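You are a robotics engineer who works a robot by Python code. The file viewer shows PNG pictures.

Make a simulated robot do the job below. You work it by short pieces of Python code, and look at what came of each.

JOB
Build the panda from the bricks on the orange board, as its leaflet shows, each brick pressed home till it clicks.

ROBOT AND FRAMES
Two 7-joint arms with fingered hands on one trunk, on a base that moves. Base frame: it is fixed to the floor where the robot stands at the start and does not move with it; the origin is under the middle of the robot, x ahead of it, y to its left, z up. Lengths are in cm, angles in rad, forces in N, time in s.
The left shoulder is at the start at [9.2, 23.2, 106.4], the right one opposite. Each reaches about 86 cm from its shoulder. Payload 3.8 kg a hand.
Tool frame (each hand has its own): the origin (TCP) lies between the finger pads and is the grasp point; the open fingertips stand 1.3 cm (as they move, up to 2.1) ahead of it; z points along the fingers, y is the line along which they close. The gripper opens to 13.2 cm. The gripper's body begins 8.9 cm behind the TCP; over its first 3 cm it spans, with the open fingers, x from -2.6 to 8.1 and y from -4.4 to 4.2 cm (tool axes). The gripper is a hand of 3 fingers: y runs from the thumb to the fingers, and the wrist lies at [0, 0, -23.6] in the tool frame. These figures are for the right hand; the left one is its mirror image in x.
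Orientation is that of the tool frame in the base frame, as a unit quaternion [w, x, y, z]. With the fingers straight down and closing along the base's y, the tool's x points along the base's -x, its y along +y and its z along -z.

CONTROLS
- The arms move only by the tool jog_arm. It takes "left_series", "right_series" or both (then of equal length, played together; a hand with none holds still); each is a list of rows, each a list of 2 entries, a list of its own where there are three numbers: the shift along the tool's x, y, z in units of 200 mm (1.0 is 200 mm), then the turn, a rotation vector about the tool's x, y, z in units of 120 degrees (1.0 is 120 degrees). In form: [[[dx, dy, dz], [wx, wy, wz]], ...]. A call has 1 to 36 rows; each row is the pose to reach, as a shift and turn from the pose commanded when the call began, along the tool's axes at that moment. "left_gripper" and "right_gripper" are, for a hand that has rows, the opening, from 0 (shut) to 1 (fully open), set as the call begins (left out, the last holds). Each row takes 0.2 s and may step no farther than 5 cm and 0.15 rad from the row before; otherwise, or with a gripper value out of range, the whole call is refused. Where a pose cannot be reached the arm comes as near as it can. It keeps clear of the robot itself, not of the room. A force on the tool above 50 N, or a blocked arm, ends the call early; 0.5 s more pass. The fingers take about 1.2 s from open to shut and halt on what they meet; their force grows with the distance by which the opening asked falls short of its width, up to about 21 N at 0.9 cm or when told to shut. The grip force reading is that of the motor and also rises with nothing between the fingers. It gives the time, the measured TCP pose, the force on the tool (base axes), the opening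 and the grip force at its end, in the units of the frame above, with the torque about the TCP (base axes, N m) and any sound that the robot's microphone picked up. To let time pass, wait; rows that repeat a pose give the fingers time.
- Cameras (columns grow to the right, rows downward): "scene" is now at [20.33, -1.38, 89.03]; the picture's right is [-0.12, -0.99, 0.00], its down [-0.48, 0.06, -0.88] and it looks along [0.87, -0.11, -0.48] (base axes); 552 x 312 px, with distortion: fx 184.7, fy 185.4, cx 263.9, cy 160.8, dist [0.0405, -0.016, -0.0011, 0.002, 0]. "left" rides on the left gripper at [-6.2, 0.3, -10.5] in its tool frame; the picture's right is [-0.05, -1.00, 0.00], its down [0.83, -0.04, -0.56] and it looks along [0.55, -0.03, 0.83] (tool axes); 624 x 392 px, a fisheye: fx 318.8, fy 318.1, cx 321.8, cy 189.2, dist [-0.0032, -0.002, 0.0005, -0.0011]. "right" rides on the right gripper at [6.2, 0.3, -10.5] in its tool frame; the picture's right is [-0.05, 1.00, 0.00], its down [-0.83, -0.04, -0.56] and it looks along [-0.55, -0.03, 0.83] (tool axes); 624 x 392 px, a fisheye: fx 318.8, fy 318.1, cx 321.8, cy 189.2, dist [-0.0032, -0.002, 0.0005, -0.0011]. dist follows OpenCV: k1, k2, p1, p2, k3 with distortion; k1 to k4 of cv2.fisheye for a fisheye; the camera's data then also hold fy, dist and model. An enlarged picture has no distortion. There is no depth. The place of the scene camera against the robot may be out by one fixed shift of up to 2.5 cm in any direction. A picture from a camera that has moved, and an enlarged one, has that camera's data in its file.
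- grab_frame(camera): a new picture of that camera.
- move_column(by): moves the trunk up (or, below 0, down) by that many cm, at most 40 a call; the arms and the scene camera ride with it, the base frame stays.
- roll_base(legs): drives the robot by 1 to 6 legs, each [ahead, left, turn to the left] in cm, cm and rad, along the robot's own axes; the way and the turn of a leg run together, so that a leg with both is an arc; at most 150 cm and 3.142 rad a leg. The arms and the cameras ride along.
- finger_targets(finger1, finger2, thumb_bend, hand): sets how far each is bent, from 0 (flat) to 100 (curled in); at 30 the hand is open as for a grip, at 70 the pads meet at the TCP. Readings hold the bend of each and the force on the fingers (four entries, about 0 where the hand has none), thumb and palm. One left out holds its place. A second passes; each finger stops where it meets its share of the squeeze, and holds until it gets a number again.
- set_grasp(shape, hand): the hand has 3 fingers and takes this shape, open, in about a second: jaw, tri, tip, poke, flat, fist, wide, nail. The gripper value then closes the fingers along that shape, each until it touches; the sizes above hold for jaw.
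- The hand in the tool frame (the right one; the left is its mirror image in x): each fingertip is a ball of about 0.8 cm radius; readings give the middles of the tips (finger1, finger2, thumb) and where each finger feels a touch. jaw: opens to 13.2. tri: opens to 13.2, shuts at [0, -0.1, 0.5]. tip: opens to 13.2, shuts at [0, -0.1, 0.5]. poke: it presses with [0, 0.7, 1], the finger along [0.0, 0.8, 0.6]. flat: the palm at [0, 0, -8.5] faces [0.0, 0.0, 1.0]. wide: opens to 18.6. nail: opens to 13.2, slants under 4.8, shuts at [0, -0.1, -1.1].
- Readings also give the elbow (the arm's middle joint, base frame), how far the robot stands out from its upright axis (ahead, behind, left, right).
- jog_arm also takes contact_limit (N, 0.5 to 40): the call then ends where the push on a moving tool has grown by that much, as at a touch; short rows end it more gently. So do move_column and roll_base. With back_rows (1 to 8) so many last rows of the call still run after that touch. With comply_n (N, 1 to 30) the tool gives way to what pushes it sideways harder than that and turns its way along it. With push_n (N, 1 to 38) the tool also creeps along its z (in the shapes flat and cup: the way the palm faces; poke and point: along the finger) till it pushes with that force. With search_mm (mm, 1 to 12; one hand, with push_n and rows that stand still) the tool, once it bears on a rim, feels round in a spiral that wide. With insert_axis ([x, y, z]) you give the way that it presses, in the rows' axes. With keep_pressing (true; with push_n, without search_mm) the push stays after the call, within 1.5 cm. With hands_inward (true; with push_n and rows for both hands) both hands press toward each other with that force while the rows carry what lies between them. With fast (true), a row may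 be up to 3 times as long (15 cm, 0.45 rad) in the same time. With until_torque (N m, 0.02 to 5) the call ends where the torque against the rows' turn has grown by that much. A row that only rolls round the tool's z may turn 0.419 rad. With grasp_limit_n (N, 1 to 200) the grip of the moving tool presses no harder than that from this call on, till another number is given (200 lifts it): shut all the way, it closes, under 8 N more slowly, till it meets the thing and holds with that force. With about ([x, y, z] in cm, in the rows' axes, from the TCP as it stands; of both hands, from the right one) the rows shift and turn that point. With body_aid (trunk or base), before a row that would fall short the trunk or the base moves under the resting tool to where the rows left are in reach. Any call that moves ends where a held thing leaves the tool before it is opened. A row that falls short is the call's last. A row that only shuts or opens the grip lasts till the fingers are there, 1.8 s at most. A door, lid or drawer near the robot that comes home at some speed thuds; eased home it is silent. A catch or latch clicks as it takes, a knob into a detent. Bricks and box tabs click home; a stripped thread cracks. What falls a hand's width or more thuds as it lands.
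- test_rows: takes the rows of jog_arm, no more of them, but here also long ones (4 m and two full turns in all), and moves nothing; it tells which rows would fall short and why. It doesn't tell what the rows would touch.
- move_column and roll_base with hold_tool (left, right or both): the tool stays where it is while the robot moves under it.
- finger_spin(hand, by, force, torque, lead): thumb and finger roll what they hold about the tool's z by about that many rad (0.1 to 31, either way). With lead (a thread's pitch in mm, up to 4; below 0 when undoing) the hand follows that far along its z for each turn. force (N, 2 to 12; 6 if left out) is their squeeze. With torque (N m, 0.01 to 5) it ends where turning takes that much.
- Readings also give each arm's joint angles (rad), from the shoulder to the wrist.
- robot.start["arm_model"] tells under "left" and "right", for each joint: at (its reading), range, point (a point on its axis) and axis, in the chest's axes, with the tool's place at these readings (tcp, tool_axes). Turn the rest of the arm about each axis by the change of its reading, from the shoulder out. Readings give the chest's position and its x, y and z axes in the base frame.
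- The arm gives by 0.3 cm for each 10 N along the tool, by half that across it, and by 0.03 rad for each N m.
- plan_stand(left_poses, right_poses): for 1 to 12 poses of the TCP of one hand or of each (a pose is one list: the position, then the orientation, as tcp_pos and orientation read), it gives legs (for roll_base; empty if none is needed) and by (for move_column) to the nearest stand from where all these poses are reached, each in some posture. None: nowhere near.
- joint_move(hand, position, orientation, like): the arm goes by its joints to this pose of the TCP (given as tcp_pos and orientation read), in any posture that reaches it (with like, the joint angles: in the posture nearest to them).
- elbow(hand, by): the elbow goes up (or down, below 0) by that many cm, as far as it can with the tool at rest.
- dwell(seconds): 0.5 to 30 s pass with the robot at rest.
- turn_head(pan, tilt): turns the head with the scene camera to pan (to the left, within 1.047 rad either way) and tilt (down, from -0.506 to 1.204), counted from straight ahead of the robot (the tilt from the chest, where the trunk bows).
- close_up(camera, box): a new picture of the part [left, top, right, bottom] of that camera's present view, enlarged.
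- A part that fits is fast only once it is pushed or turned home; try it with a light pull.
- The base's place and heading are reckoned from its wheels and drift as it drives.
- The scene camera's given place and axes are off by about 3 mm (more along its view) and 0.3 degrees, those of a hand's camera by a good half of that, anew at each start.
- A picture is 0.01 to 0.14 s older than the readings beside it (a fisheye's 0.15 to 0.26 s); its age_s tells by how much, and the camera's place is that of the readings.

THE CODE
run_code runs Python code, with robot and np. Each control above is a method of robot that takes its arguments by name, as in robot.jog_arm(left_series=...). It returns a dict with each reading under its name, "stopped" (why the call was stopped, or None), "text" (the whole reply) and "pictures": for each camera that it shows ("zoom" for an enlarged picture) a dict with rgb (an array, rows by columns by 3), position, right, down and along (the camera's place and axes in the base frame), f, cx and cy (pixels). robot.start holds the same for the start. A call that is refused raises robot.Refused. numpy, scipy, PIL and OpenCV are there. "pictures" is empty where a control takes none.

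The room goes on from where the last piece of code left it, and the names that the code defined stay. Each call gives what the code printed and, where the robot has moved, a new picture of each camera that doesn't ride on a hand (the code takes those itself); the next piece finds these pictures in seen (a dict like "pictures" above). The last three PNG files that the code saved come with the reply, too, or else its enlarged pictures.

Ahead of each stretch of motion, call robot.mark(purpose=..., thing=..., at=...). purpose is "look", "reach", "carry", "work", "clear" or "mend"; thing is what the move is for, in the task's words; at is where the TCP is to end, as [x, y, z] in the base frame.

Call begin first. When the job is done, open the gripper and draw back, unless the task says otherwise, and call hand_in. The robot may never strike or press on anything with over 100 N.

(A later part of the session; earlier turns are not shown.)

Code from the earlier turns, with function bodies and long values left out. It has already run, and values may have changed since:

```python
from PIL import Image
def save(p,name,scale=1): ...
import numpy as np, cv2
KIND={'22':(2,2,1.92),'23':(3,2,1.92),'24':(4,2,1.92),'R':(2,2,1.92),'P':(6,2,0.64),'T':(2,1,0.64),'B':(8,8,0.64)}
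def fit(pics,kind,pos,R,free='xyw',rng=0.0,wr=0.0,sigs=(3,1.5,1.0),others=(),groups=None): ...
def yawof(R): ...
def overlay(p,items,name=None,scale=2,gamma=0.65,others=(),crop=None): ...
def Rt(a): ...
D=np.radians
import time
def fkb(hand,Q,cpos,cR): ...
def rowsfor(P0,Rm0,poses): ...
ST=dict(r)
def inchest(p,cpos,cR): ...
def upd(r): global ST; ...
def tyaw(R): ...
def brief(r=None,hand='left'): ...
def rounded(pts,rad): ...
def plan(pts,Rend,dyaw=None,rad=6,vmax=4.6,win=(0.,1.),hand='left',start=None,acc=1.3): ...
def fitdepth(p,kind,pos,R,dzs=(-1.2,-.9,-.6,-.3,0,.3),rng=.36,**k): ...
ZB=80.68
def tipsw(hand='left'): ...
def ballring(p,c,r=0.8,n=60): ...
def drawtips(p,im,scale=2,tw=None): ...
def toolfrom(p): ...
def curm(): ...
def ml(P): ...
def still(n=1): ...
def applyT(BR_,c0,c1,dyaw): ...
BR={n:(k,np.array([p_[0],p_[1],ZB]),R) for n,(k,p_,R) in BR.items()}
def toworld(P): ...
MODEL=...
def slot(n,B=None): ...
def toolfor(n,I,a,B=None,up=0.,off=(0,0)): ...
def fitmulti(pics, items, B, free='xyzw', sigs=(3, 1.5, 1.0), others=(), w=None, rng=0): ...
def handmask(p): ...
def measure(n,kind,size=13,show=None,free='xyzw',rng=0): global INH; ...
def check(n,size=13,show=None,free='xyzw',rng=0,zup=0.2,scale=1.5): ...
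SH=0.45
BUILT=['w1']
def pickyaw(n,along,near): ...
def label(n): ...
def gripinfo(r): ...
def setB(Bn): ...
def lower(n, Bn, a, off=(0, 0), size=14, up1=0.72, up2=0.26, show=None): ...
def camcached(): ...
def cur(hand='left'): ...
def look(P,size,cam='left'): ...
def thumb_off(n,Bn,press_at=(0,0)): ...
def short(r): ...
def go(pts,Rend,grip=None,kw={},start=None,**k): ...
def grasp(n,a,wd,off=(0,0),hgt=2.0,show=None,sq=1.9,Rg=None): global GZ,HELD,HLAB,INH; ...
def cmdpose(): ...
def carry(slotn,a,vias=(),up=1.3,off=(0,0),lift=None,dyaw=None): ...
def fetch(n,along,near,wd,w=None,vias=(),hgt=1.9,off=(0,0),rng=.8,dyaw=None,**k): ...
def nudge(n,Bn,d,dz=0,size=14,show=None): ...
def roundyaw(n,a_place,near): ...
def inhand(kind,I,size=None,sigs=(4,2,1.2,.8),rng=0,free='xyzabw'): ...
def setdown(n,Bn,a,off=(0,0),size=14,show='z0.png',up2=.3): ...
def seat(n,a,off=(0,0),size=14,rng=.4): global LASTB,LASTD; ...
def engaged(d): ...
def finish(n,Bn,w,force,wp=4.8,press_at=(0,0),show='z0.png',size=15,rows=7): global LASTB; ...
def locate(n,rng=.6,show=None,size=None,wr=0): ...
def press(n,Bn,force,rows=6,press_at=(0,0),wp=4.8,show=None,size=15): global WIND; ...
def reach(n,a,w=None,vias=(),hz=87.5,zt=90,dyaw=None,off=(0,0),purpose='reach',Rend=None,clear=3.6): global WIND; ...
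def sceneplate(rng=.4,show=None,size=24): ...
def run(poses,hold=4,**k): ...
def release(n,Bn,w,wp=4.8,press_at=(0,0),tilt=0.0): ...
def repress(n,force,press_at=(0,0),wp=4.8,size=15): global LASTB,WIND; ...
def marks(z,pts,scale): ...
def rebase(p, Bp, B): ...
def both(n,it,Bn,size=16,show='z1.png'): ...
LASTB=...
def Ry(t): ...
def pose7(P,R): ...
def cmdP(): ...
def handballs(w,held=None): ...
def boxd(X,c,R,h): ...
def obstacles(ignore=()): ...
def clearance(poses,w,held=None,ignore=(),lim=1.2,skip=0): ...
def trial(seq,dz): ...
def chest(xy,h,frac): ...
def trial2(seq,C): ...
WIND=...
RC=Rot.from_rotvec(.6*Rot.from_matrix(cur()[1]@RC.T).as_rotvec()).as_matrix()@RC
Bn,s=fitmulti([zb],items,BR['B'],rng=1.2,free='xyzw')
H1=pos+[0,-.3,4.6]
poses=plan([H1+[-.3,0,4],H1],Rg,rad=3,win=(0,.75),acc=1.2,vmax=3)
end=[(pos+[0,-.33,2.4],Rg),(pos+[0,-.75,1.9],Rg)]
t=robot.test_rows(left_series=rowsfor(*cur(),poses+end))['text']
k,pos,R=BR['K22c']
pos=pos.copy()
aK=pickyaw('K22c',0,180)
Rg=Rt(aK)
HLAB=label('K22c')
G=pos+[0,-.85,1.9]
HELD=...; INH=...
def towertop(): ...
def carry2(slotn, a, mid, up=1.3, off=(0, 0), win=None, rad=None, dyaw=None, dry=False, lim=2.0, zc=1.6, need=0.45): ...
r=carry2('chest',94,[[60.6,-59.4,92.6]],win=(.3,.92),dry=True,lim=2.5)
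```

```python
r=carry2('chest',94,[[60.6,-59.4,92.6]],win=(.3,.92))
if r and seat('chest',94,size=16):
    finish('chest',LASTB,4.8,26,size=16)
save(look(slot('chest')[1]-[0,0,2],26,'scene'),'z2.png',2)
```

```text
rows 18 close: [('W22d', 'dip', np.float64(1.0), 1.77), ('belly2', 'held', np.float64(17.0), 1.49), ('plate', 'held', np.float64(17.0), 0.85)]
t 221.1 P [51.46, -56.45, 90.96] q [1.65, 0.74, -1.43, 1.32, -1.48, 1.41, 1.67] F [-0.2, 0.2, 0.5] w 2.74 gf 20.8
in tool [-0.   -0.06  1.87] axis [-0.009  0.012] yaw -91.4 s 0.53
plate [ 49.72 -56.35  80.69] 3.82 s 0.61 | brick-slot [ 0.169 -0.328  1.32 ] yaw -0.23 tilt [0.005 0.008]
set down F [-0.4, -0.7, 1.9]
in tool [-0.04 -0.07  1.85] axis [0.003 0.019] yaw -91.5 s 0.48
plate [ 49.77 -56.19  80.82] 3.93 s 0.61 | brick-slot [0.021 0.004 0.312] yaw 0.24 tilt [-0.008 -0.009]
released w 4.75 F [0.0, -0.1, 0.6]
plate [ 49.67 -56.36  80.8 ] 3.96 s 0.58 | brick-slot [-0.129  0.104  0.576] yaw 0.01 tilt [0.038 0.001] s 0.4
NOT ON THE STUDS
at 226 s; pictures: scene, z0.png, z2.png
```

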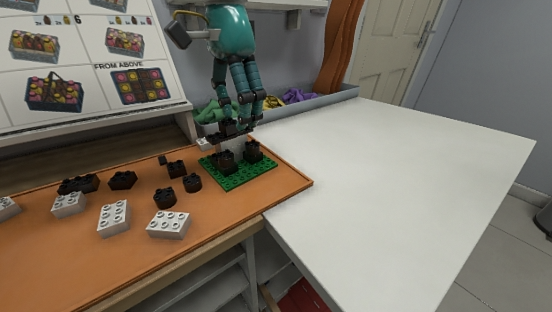

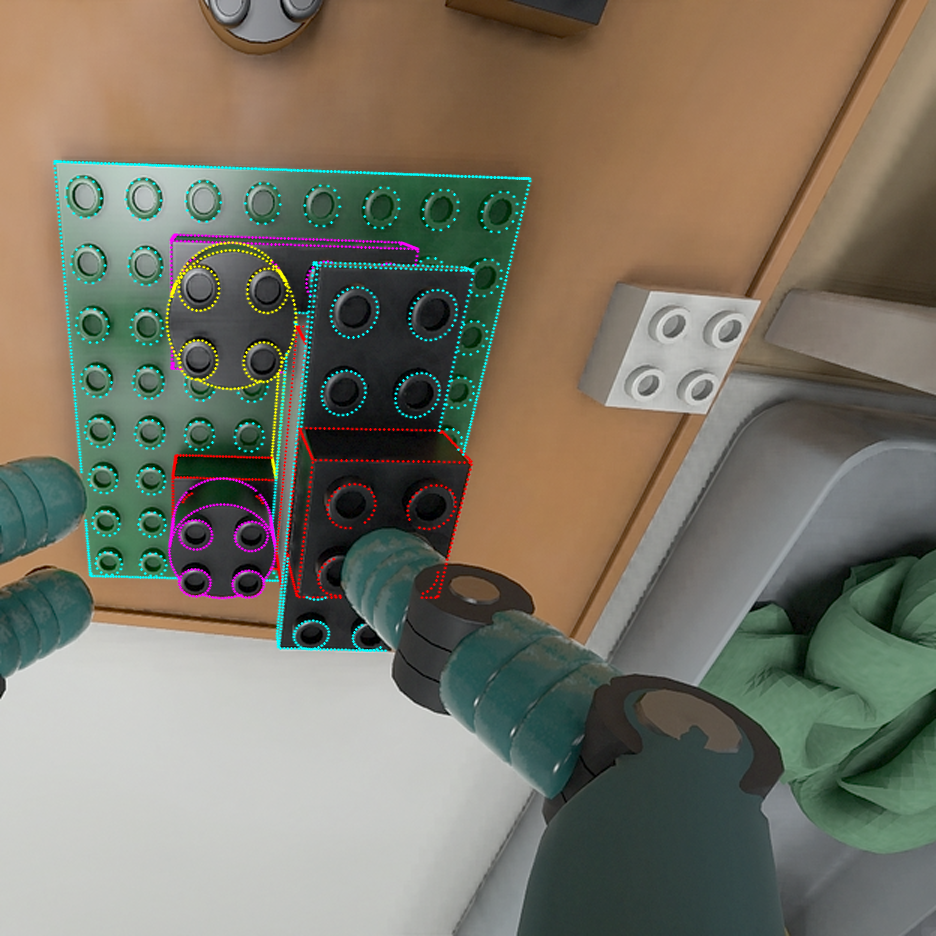

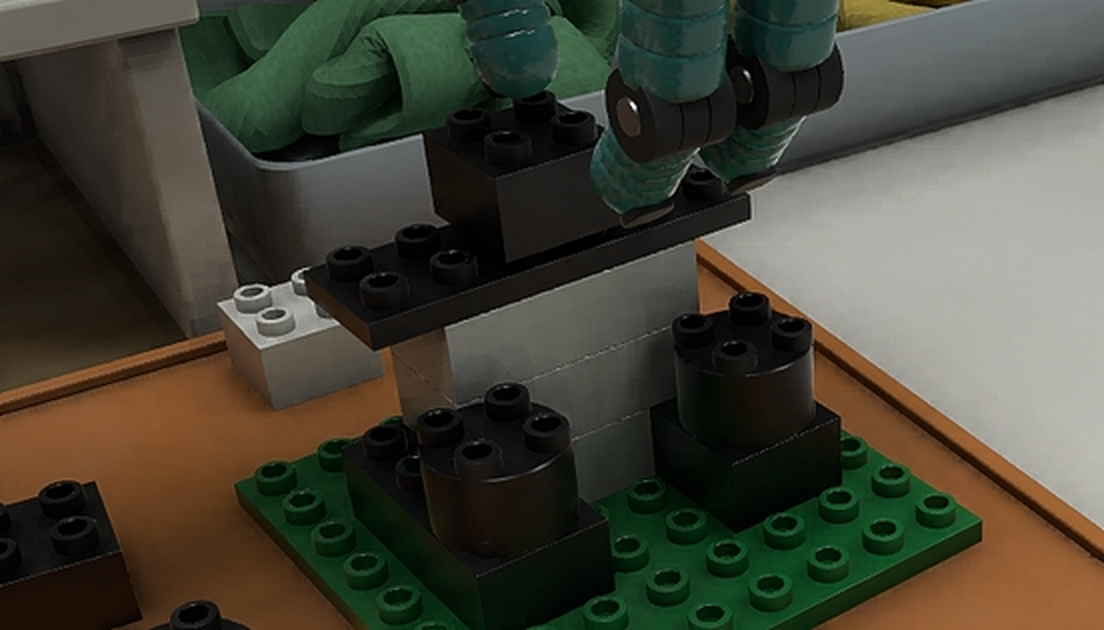

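```python
def bright(p,g=.5):
    q=dict(p); q['rgb']=(255*(p['rgb']/255.)**g).astype(np.uint8); return q
Bn=LASTB; k,ps,Rs=slot('chest',Bn); oth=[slot(m,Bn) for m in BUILT]
z=handmask(look(ps+[0,0,1.5],7))
for fr in ('xyz','xyzw','xyzabw'):
    for zz in (z,bright(z)):
        a=fit([zz],k,ps+[0,0,.33],Rs,free=fr,sigs=(2,1.2,.8),others=oth); print(fr,np.round(Bn[2].T@(a[0]-ps),3),np.round(a[1][:2,2],3),round(a[2],2))
Image.fromarray(overlay(bright(z),[(k,ps+[0,0,.33],Rs)],scale=1.5)).save('z0.png')
B6,it,d=both('chest',(k,ps+[0,0,.33],Rs),Bn)
```

```text
xyz [ 0.045 -0.032  0.281] [0. 0.] 0.45
xyz [ 0.024 -0.006  0.331] [0. 0.] 0.42
xyzw [ 0.038 -0.023  0.301] [0. 0.] 0.45
xyzw [ 0.038 -0.023  0.301] [0. 0.] 0.45
xyzabw [0.022 0.052 0.396] [-0.014 -0.008] 0.42
xyzabw [0.022 0.052 0.396] [-0.014 -0.008] 0.42
both: s 0.57 0.51 0.46 hand only [-0.022 -0.001  0.33 ] | brick-slot [ 0.003 -0.014  0.293] yaw -0.19 tilt [0.005 0.005] base tilt [0.003 0.001]
at 226 s; pictures: z0.png, z1.png
```

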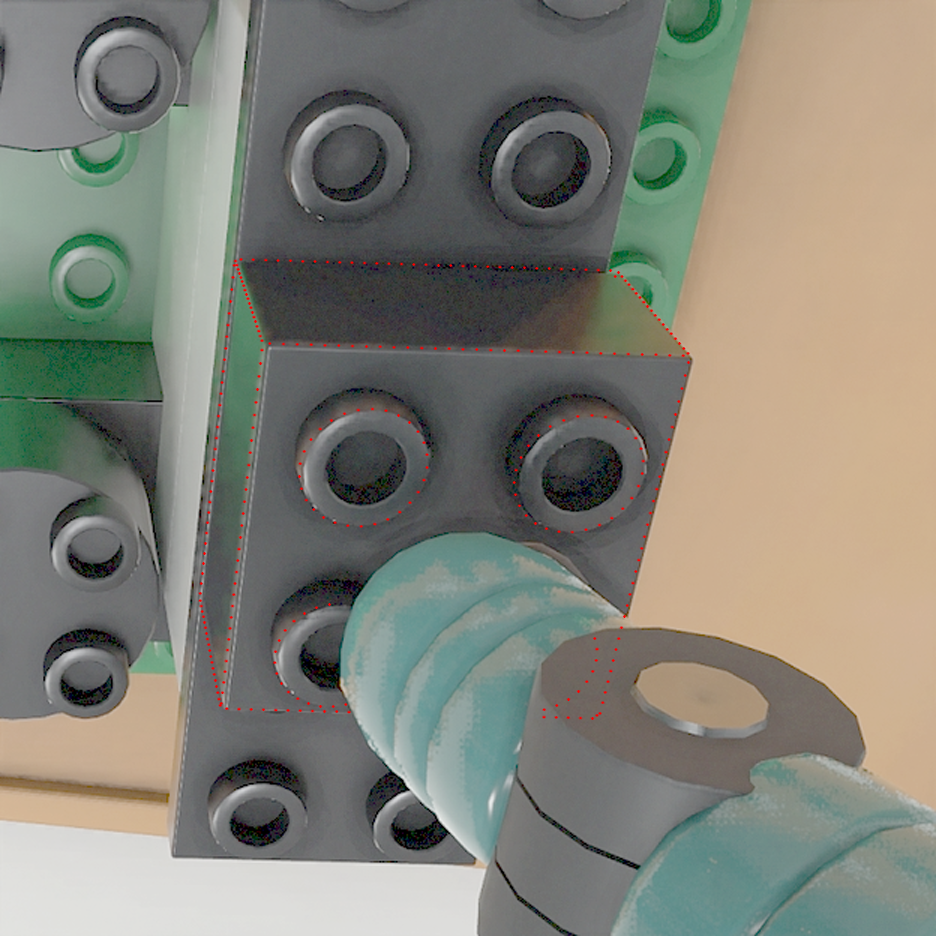

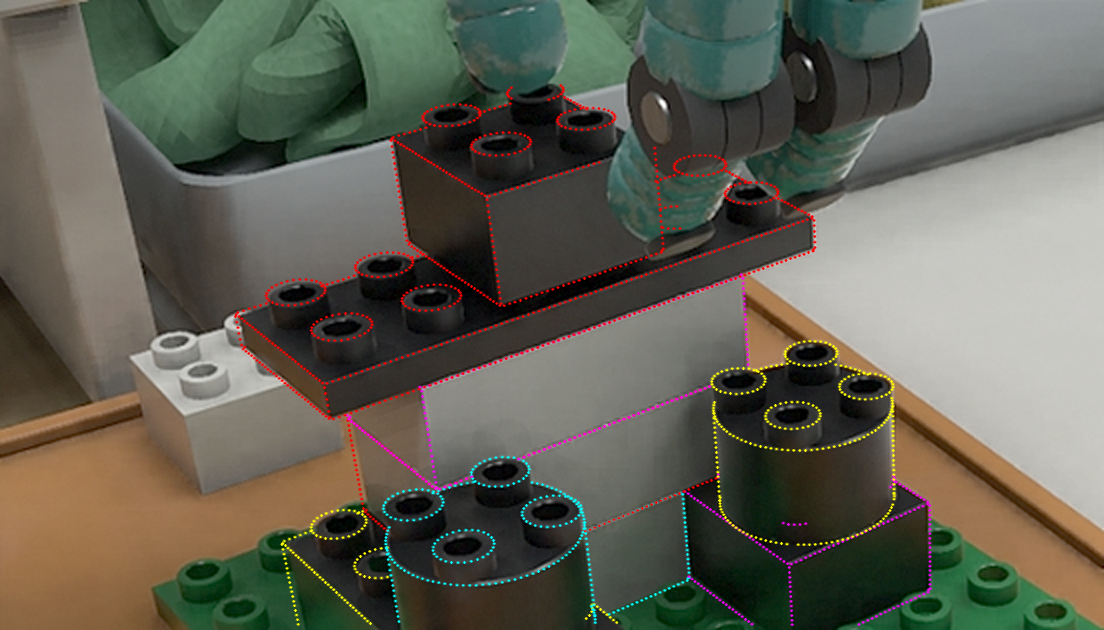

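```python
def check(n,size=13,show=None,free='xyzw',rng=0,zup=0.2,scale=1.5):
    zb=handmask(look(slot(n)[1]+[0,0,-1],size)); items=[BR['B']]+[slot(m) for m in BUILT if m!=n]; k,ps,Rs=slot(n)
    Bn,s=fitmulti([zb],items,BR['B'],others=[(k,ps,Rs)],rng=rng,free=free)
    k,ps,Rs=slot(n,Bn); oth=[slot(m,Bn) for m in BUILT if m!=n]
    z=handmask(look(ps+[0,0,KIND[k][2]*.8],KIND[k][0]*1.6+3.6)); best=None
    for dz in sorted({0,zup,2*zup}):
        for sg,fr,bonus in (((4,2,1.2,.8),'xyzabw',0),((2,1.2,.8),'xyzabw',0),((2,1.2,.8),'xyzw',.012)):
            a=fit([z],k,ps+[0,0,dz],Rs,free=fr,sigs=sg,others=oth)
            if best is None or a[2]+bonus>best[3]: best=a+(a[2]+bonus,)
    it=(k,best[0],best[1]); d=Bn[2].T@(it[1]-ps); yw=(yawof(it[2])-yawof(Rs)+np.pi/4)%(np.pi/2)-np.pi/4
    print('plate',np.round(Bn[1],2),round(np.degrees(yawof(Bn[2])),2),'s',round(s,2),'| brick-slot',np.round(d,3),'yaw',round(np.degrees(yw),2),'tilt',np.round(it[2][:2,2],3),'s',round(best[2],2))
    if show: Image.fromarray(overlay(bright(zb,.7),[it,Bn]+oth,scale=scale)).save(show)
    return Bn,it,d
r,(Bn,it,d)=press('chest',LASTB,26,size=16); setB(Bn); LASTB=Bn
save(bright(look(slot('chest')[1]-[0,0,2],26,'scene'),.7),'z2.png',2)
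```

```text
t 227.7 e [ 0.04 -0.02  0.  ] heard click F [1.0, -0.3, 25.2] mean [0.97, -1.54, 22.61] ff [0.0, 0.0, 0.1, 0.0, 26.4, 0.0] touch [None, None, [-0.24, -3.54, 1.29]] None
plate [ 49.76 -56.38  80.7 ] 3.91 s 0.58 | brick-slot [-0.021 -0.003  0.053] yaw -0.45 tilt [0. 0.] s 0.38
at 228 s; pictures: scene, z2.png
```

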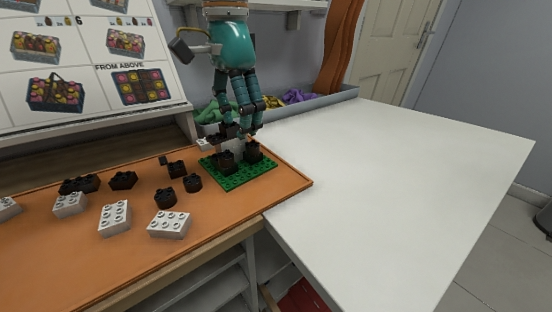

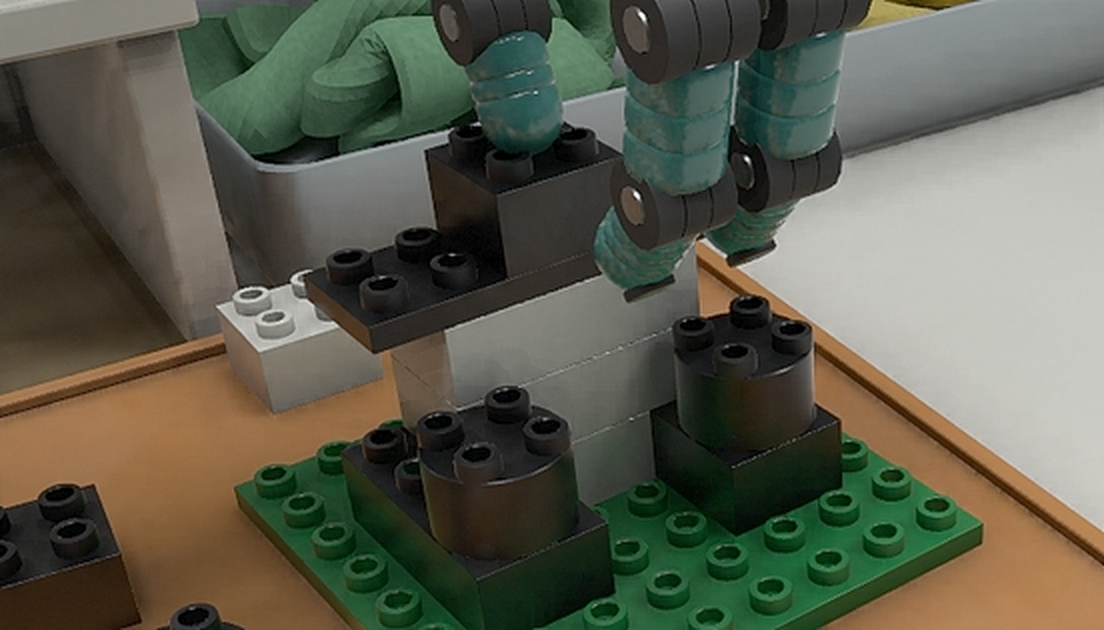

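```python
BUILT.append('chest')
def reach2(n,a,w,mid=(),hz=86.5,zt=90.5,dyaw=None,off=(0,0),Rend=None,clear=5.,dry=False,win=None,lim=2.,need=.6,purpose='reach',rad=None):
    global WIND
    k,pos,R=BR[n]; Pm=cur()[0]-[0,0,.3]; Pc=cmdP(); st=(Pm,RC); w0=ST['left_width']
    Rg=Rt(a) if Rend is None else Rend; pos=pos+Rt(a)@np.array([off[0],off[1],0]); z0=max(Pm[2]+clear,towertop()+4.2)
    pts=[[Pm[0],Pm[1],z0]]+[list(v) for v in mid]+[[pos[0],pos[1],zt],[pos[0],pos[1],hz]]
    Ltot=rounded([Pm]+pts,2)[1][-1]
    poses=plan(pts,Rg,dyaw=dyaw,rad=rad or [z0-Pm[2]-2.6]+[25]*len(mid)+[4],win=win or (3./Ltot,1-2./Ltot),start=st,acc=1.2)
    i=min(j for j,(P,R) in enumerate(poses) if P[2]>Pm[2]+2.6)+1
    c=clearance(poses,max(w or w0,w0),lim=lim,skip=i-1)
    t=robot.test_rows(left_series=rowsfor(Pc,RC,poses[:36]))['text']
    if dry or c<need or 'every row' not in t: print('not run',t[:200]); return None
    robot.mark(purpose=purpose,thing=label(n),at=ml(pos+[0,0,2]))
    if w is None or abs(w-w0)<.15: r=run(poses,start=(Pc,RC))
    else:
        r=run(poses[:i],start=(Pc,RC),hold=0)
        if r and not r['stopped']: r=run(poses[i:],start=poses[i-1],grip=w/13.2)
    if r: short(r); WIND=np.zeros(3)
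    return r
def room(n,a,w,off=(0,0),hgt=1.9):
    k,pos,R=BR[n]; G=pos*[1,1,0]+[0,0,ZB+hgt]+Rt(a)@np.array([off[0],off[1],0])
    return clearance([(G+[0,0,4],Rt(a)),(G+[0,0,2],Rt(a)),(G+[0,0,1],Rt(a)),(G,Rt(a))],w,lim=1.5)
a=pickyaw('K23a',1,171); print(np.degrees(a)); room('K23a',a,5.9); room('K23a',a,5.9,off=(0,-.3))
reach2('K23a',a,5.9,mid=[[55,-40,94.5]],dry=True)
a=pickyaw('K23b',1,171); print(np.degrees(a)); room('K23b',a,6.2)
```

```text
171.05452736950255
rows 4 close: [('K23a', 'tip', np.float64(2.5), 0.55), ('K22a', 'dip', np.float64(3.0), -0.13)]
rows 4 close: [('K23a', 'tip', np.float64(2.5), 0.25), ('K22a', 'dip', np.float64(3.0), 0.09)]
rows 15 close: [('chest', 'tip', np.float64(1.0), 1.95)]
not run every row is in reach
left fingertips at the last pose, as now bent (base frame): [[57.9, -31.9, 86.0], [60.3, -32.3, 86.0], [60.1, -25.8, 86.2]]
165.06730992851166
rows 4 close: [('K23b', 'tip', np.float64(2.5), 0.7)]
at 228 s; pictures: scene
```

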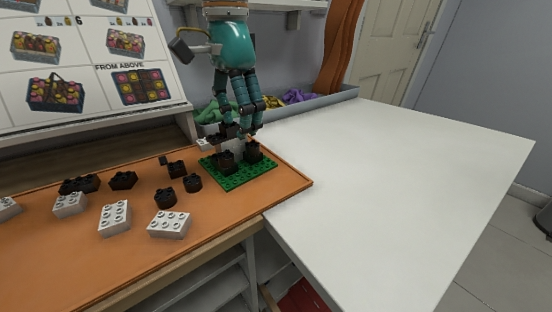

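```python
a=pickyaw('K23a',1,171)
r=reach2('K23a',a,5.7,mid=[[55,-40,94.5]],off=(0,-.25),hz=86)
if r:
    locate('K23a',rng=.8,show='z1.png'); locate('K22a',rng=.8); locate('W22a',rng=.8)
    a=pickyaw('K23a',1,171); room('K23a',a,5.7,off=(0,-.25)); save(camcached(),'z2.png',1.5)
```

```text
rows 15 close: [('K23a', 'tip', np.float64(14.0), 1.89), ('chest', 'tip', np.float64(1.0), 1.96)]
t 232.1 P [59.61, -28.7, 86.0] q [1.37, 1.48, -1.5, 1.85, -1.54, 1.16, 2.79] F [0.0, 0.8, -0.6] w 5.63 gf 0.1
K23a [ 59.28 -29.35  80.77] moved [-0.25 -0.38  0.09] yaw 81.1 s 0.61
K22a [ 56.35 -35.83  80.77] moved [-0.25 -0.36  0.09] yaw 60.2 s 0.59
W22a [ 54.37 -28.41  80.79] moved [-0.29 -0.37  0.11] yaw 85.3 s 0.53
rows 4 close: [('K23a', 'tip', np.float64(2.0), 0.2), ('K22a', 'dip', np.float64(3.0), 0.04)]
at 232 s; pictures: scene, z1.png, z2.png
```

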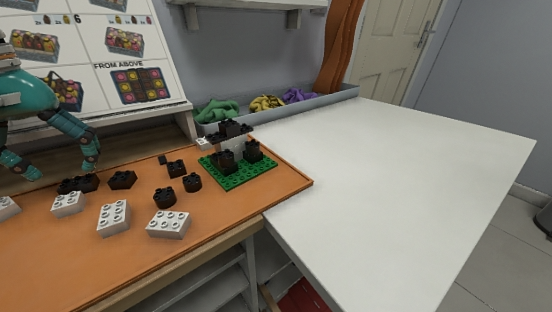

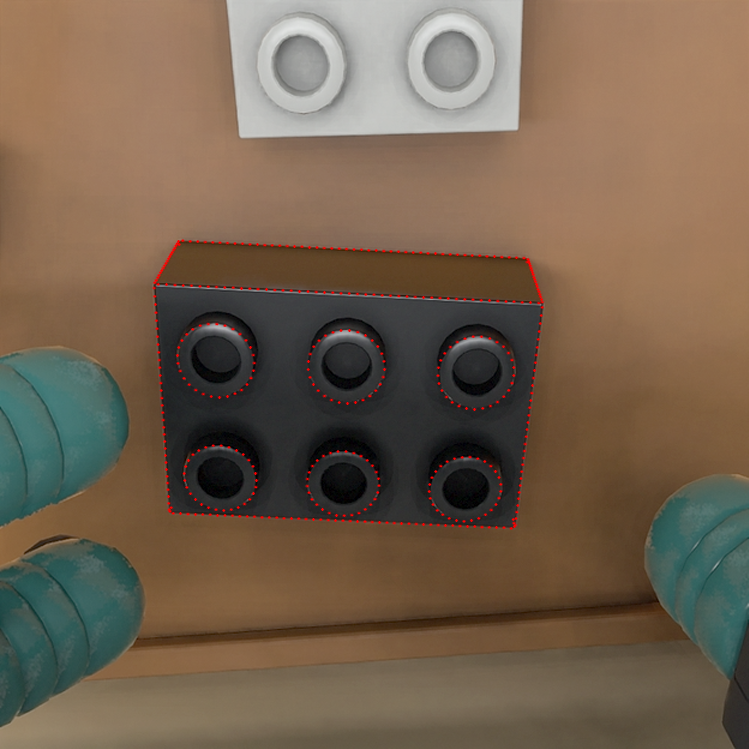

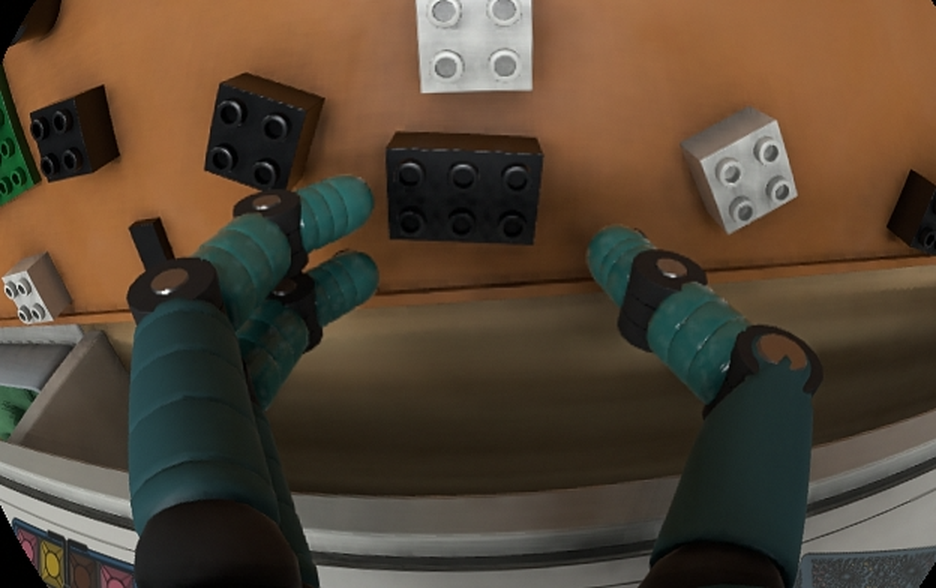

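```python
ok=grasp('K23a',a,4.76,off=(0,-.22),hgt=1.92,show='z1.png'); print(ok)
if ok:
    del BR['K23a']; Pm=cur()[0]
    carry2('armL',94,[[Pm[0]-.5,Pm[1],91.5],[53,-42,95]],off=(0,.6),dry=True)
```

```text
t 235.0 grip w 4.24 gf 20.8 ff [9.7, 10.4, 0.0, 0.0, 20.1, 0.0] tips [[-1.24, 3.01, 0.54], [1.17, 2.96, 0.51], [0.02, -2.81, 0.42]] touch [[-1.22, 2.51, 0.46], [1.03, 2.39, 0.51], [0.04, -2.27, 0.43]] F [0.4, 1.1, 0.2] None None
in tool [0.07 0.05 1.83] axis [-0.014  0.002] yaw -90.1 s 0.6
True
rows 16 close: [('W22a', 'held', np.float64(1.0), 1.68), ('K22a', 'tip', np.float64(1.0), 1.77), ('belly2', 'held', np.float64(15.0), 1.49), ('plate', 'held', np.float64(15.0), 0.85), ('chest', 'held', np.float64(14.0), 0.6)]
not run; to [ 50.4 -52.5  90.8] zt 93.5 every row is in reach
left fingertips at the last pose, as now bent (base frame): [[47.3, -51.3, 90.5], [47.4, -53.7, 90
at 235 s; pictures: scene, z1.png
```

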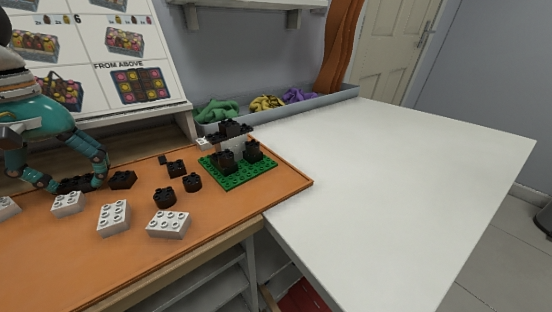

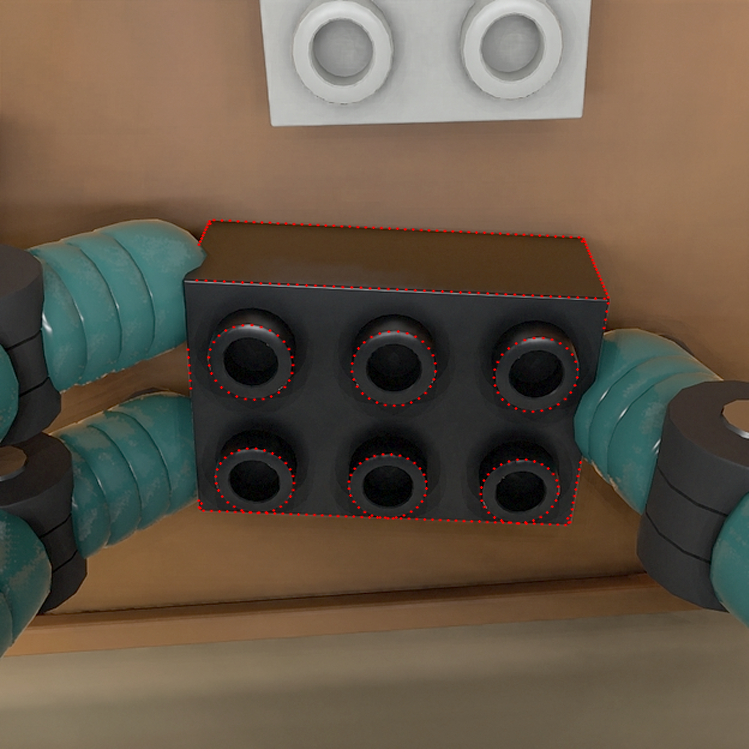

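```python
r=carry2('armL',94,[[Pm[0]-.5,Pm[1],91.5],[53,-42,95]],off=(0,.65))
if r: print(seat('armL',94,off=(0,.15),size=17))
save(bright(look(slot('chest')[1]-[0,0,2],26,'scene'),.7),'z2.png',2)
```

```text
rows 16 close: [('W22a', 'held', np.float64(1.0), 1.68), ('K22a', 'tip', np.float64(1.0), 1.77), ('belly2', 'held', np.float64(15.0), 1.49), ('plate', 'held', np.float64(15.0), 0.85), ('chest', 'held', np.float64(14.0), 0.65)]
t 239.1 P [50.29, -52.2, 90.9] q [1.62, 0.86, -1.42, 1.54, -1.52, 1.41, 1.8] F [-0.2, -0.8, -0.1] w 4.23 gf 21.1
in tool [0.09 0.03 1.83] axis [-0.015  0.007] yaw -90.3 s 0.55
plate [ 49.78 -56.28  80.75] 3.9 s 0.63 | brick-slot [0.096 0.716 1.314] yaw 0.33 tilt [-0.004 -0.002]
set down F [0.5, -1.3, 2.1]
in tool [0.1  0.02 1.81] axis [-0.02   0.005] yaw -90.2 s 0.56
plate [ 49.76 -56.43  80.87] 3.86 s 0.62 | brick-slot [ 0.029 -0.025  0.324] yaw -0.22 tilt [-0.003  0.005]
True
at 241 s; pictures: scene, z0.png, z2.png
```

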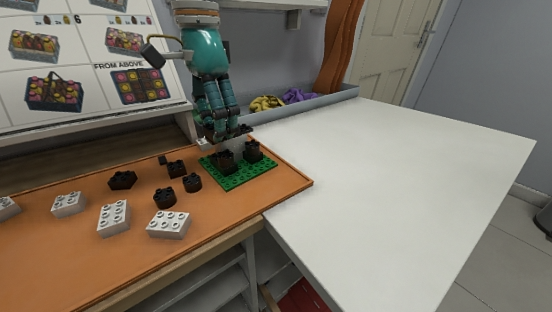

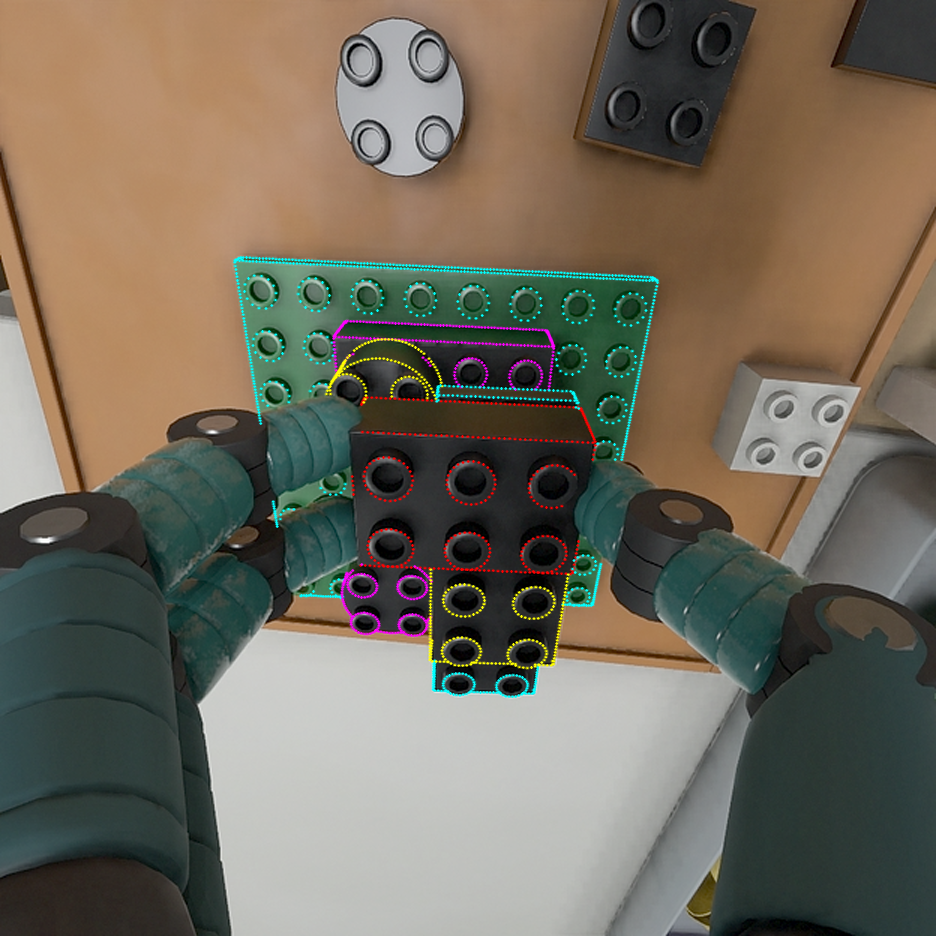

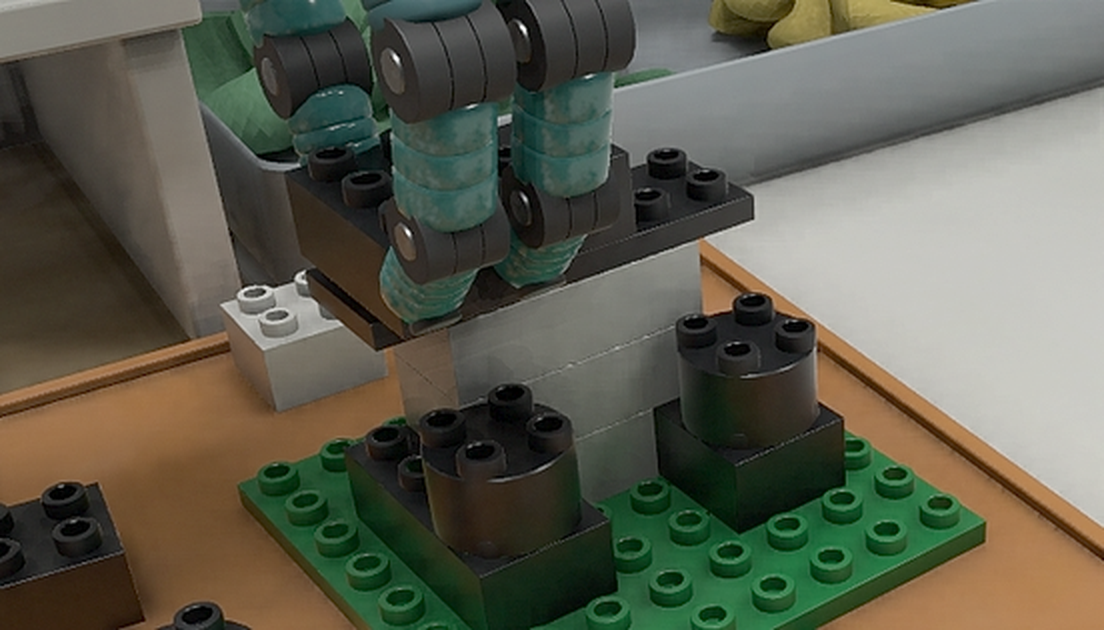

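```python
finish('armL',LASTB,6.2,26,press_at=(.8,0),size=17)
save(bright(look(slot('chest')[1]-[0,0,2],26,'scene'),.7),'z2.png',2)
```

```text
released w 4.84 F [-0.1, -0.1, -0.8]
plate [ 49.71 -56.33  80.69] 3.76 s 0.59 | brick-slot [ 0.035 -0.027  0.34 ] yaw -0.2 tilt [-0.002  0.013] s 0.53
t 246.1 e [0.12 0.   0.  ] heard click F [0.5, 1.3, 26.3] mean [1.14, -0.3, 23.63] ff [0.0, 0.1, 0.0, 0.0, 26.3, 0.0] touch [None, None, [-0.35, -3.52, 1.3]] None
plate [ 49.82 -56.31  80.82] 3.76 s 0.59 | brick-slot [ 0.008 -0.007 -0.009] yaw -0.04 tilt [0. 0.] s 0.49
HOME
at 246 s; pictures: scene, z0.png, z2.png
```

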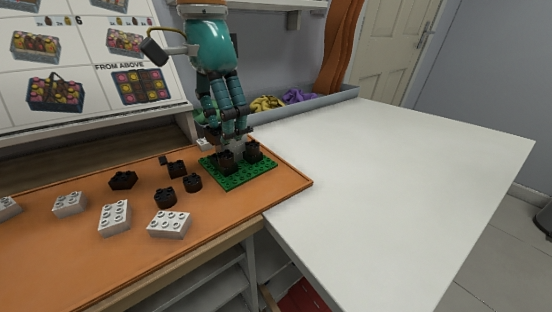

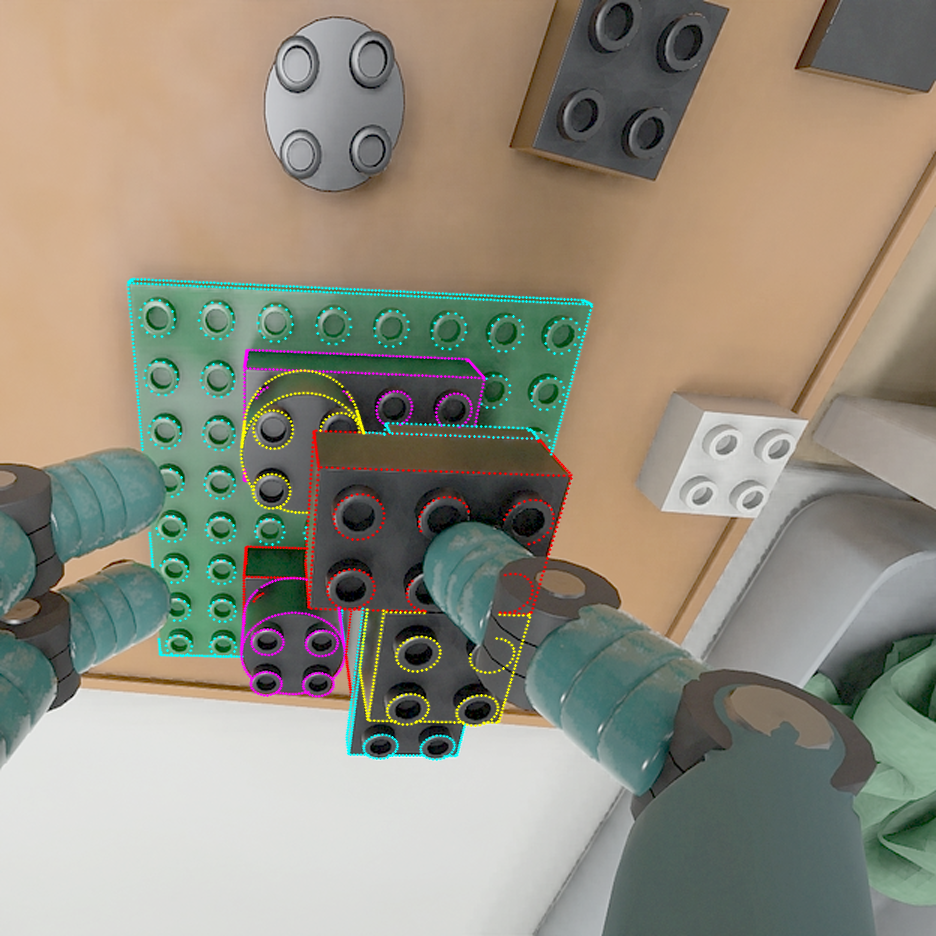

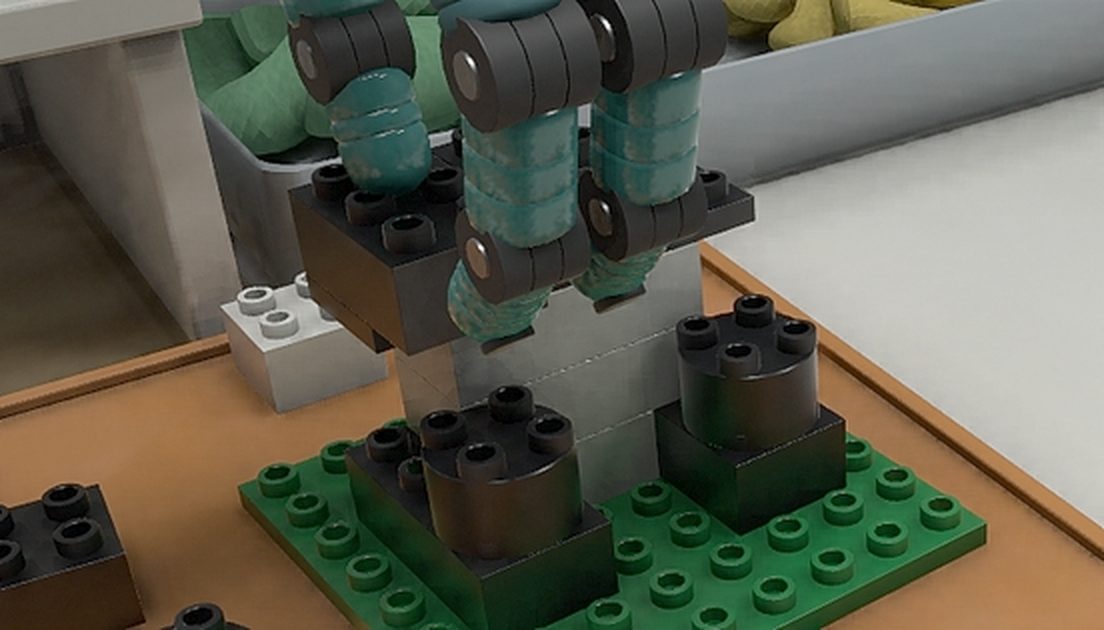

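```python
k,p_,R_=BR['K23b']; BR['K23b']=(k,p_+[-.3,-.4,0],R_)
a=pickyaw('K23b',1,171)
r=reach2('K23b',a,6.2,mid=[[54,-28,95]],hz=86.5,win=(.08,.8),rad=[2.4,25,5])
if r:
    s=locate('K23b',rng=1.2,show='z1.png',wr=.07)
    a=pickyaw('K23b',1,171); print(np.degrees(a)); room('K23b',a,6.2); save(camcached(),'z2.png',1.5)
```

```text
rows 17 close: []
t 250.9 P [61.41, -7.28, 86.4] q [1.17, 1.96, -1.59, 1.88, -1.37, 0.94, 2.14] F [-0.7, -0.4, 0.0] w 6.17 gf 0.1
K23b [61.6  -6.98 80.7 ] moved [0.38 0.2  0.02] yaw -104.5 s 0.59
165.46520388402845
rows 4 close: [('K23b', 'tip', np.float64(2.5), 0.7)]
at 251 s; pictures: scene, z1.png, z2.png
```

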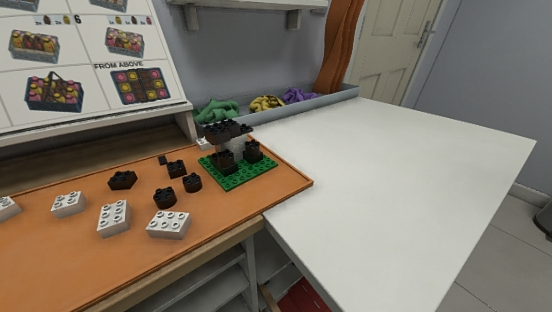

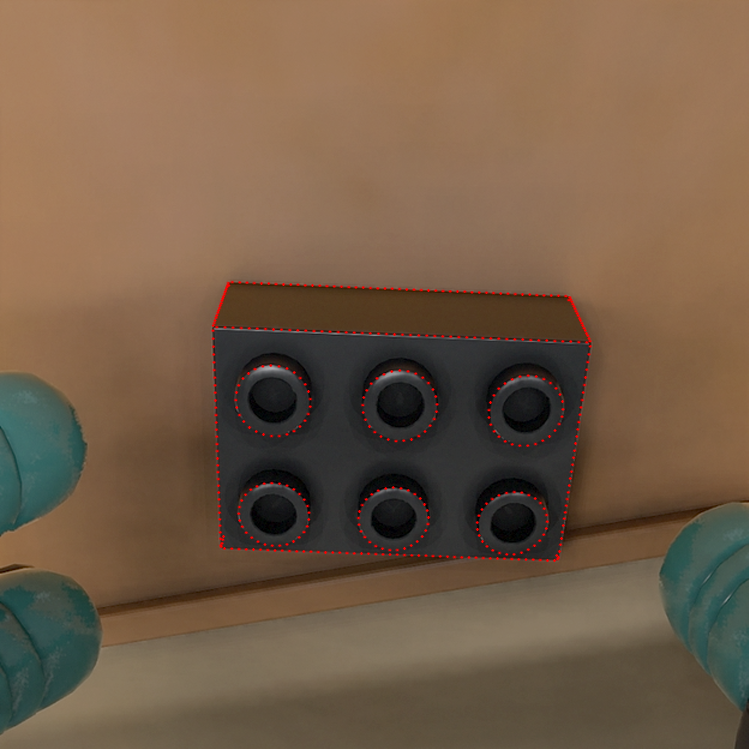

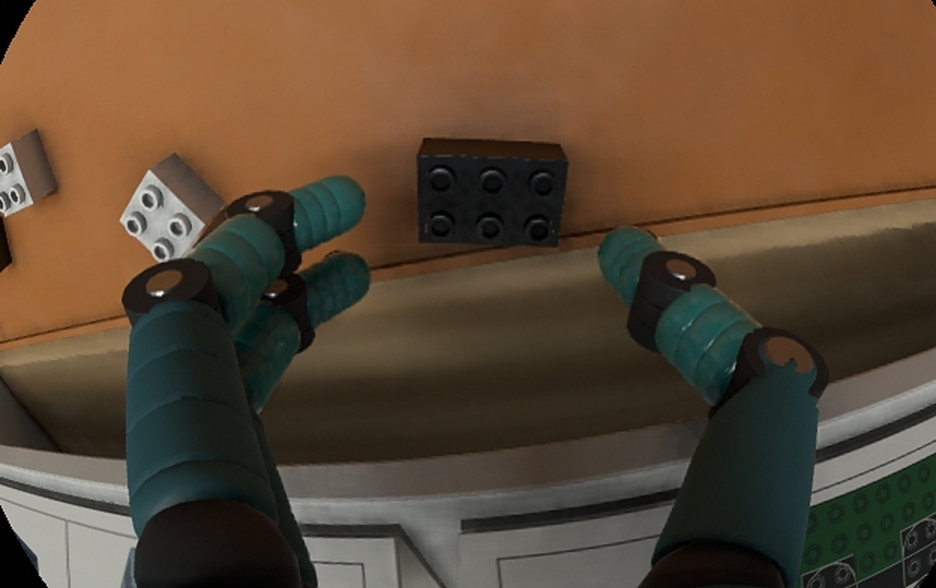

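```python
ok=grasp('K23b',a,4.76,hgt=1.9,show='z1.png'); print(ok)
if ok:
    del BR['K23b']; Pm=cur()[0]
    r=carry2('armR',94,[[Pm[0]-.7,Pm[1],90.5],[52,-36,95.5]],off=(0,-.65),win=(.15,.9))
    if r: print(seat('armR',94,off=(0,-.15),size=17))
save(bright(look(slot('chest')[1]-[0,0,2],26,'scene'),.7),'z2.png',2)
```

```text
t 253.8 grip w 4.32 gf 21.6 ff [9.8, 9.8, 0.0, 0.0, 19.9, 0.1] tips [[-1.2, 2.89, 0.47], [1.17, 2.9, 0.48], [-0.03, -2.85, 0.37]] touch [[-1.22, 2.39, 0.54], [1.2, 2.38, 0.48], [0.0, -2.31, 0.43]] F [0.5, 0.7, 0.0] None None
in tool [0.25 0.   1.85] axis [-0.     0.009] yaw 90.2 s 0.59
True
rows 19 close: [('belly2', 'held', np.float64(18.0), 1.49), ('plate', 'held', np.float64(18.0), 0.85), ('chest', 'held', np.float64(16.5), 0.65)]
t 258.5 P [50.87, -59.63, 90.99] q [1.66, 0.63, -1.41, 1.2, -1.5, 1.43, 1.68] F [0.1, 0.2, -0.2] w 4.32 gf 21.2
in tool [ 0.27 -0.02  1.85] axis [-0.001  0.009] yaw 90.1 s 0.62
plate [ 49.82 -56.3   80.78] 3.74 s 0.59 | brick-slot [ 0.038 -0.549  1.188] yaw 0.25 tilt [0.    0.005]
set down F [-0.8, -0.6, 1.5]
in tool [ 0.28 -0.03  1.83] axis [-0.007  0.016] yaw 89.9 s 0.6
plate [ 49.78 -56.16  80.71] 3.74 s 0.59 | brick-slot [ 0.025 -0.041  0.283] yaw 0.01 tilt [-0.011  0.004]
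True
at 260 s; pictures: scene, z1.png, z0.png, z2.png
```

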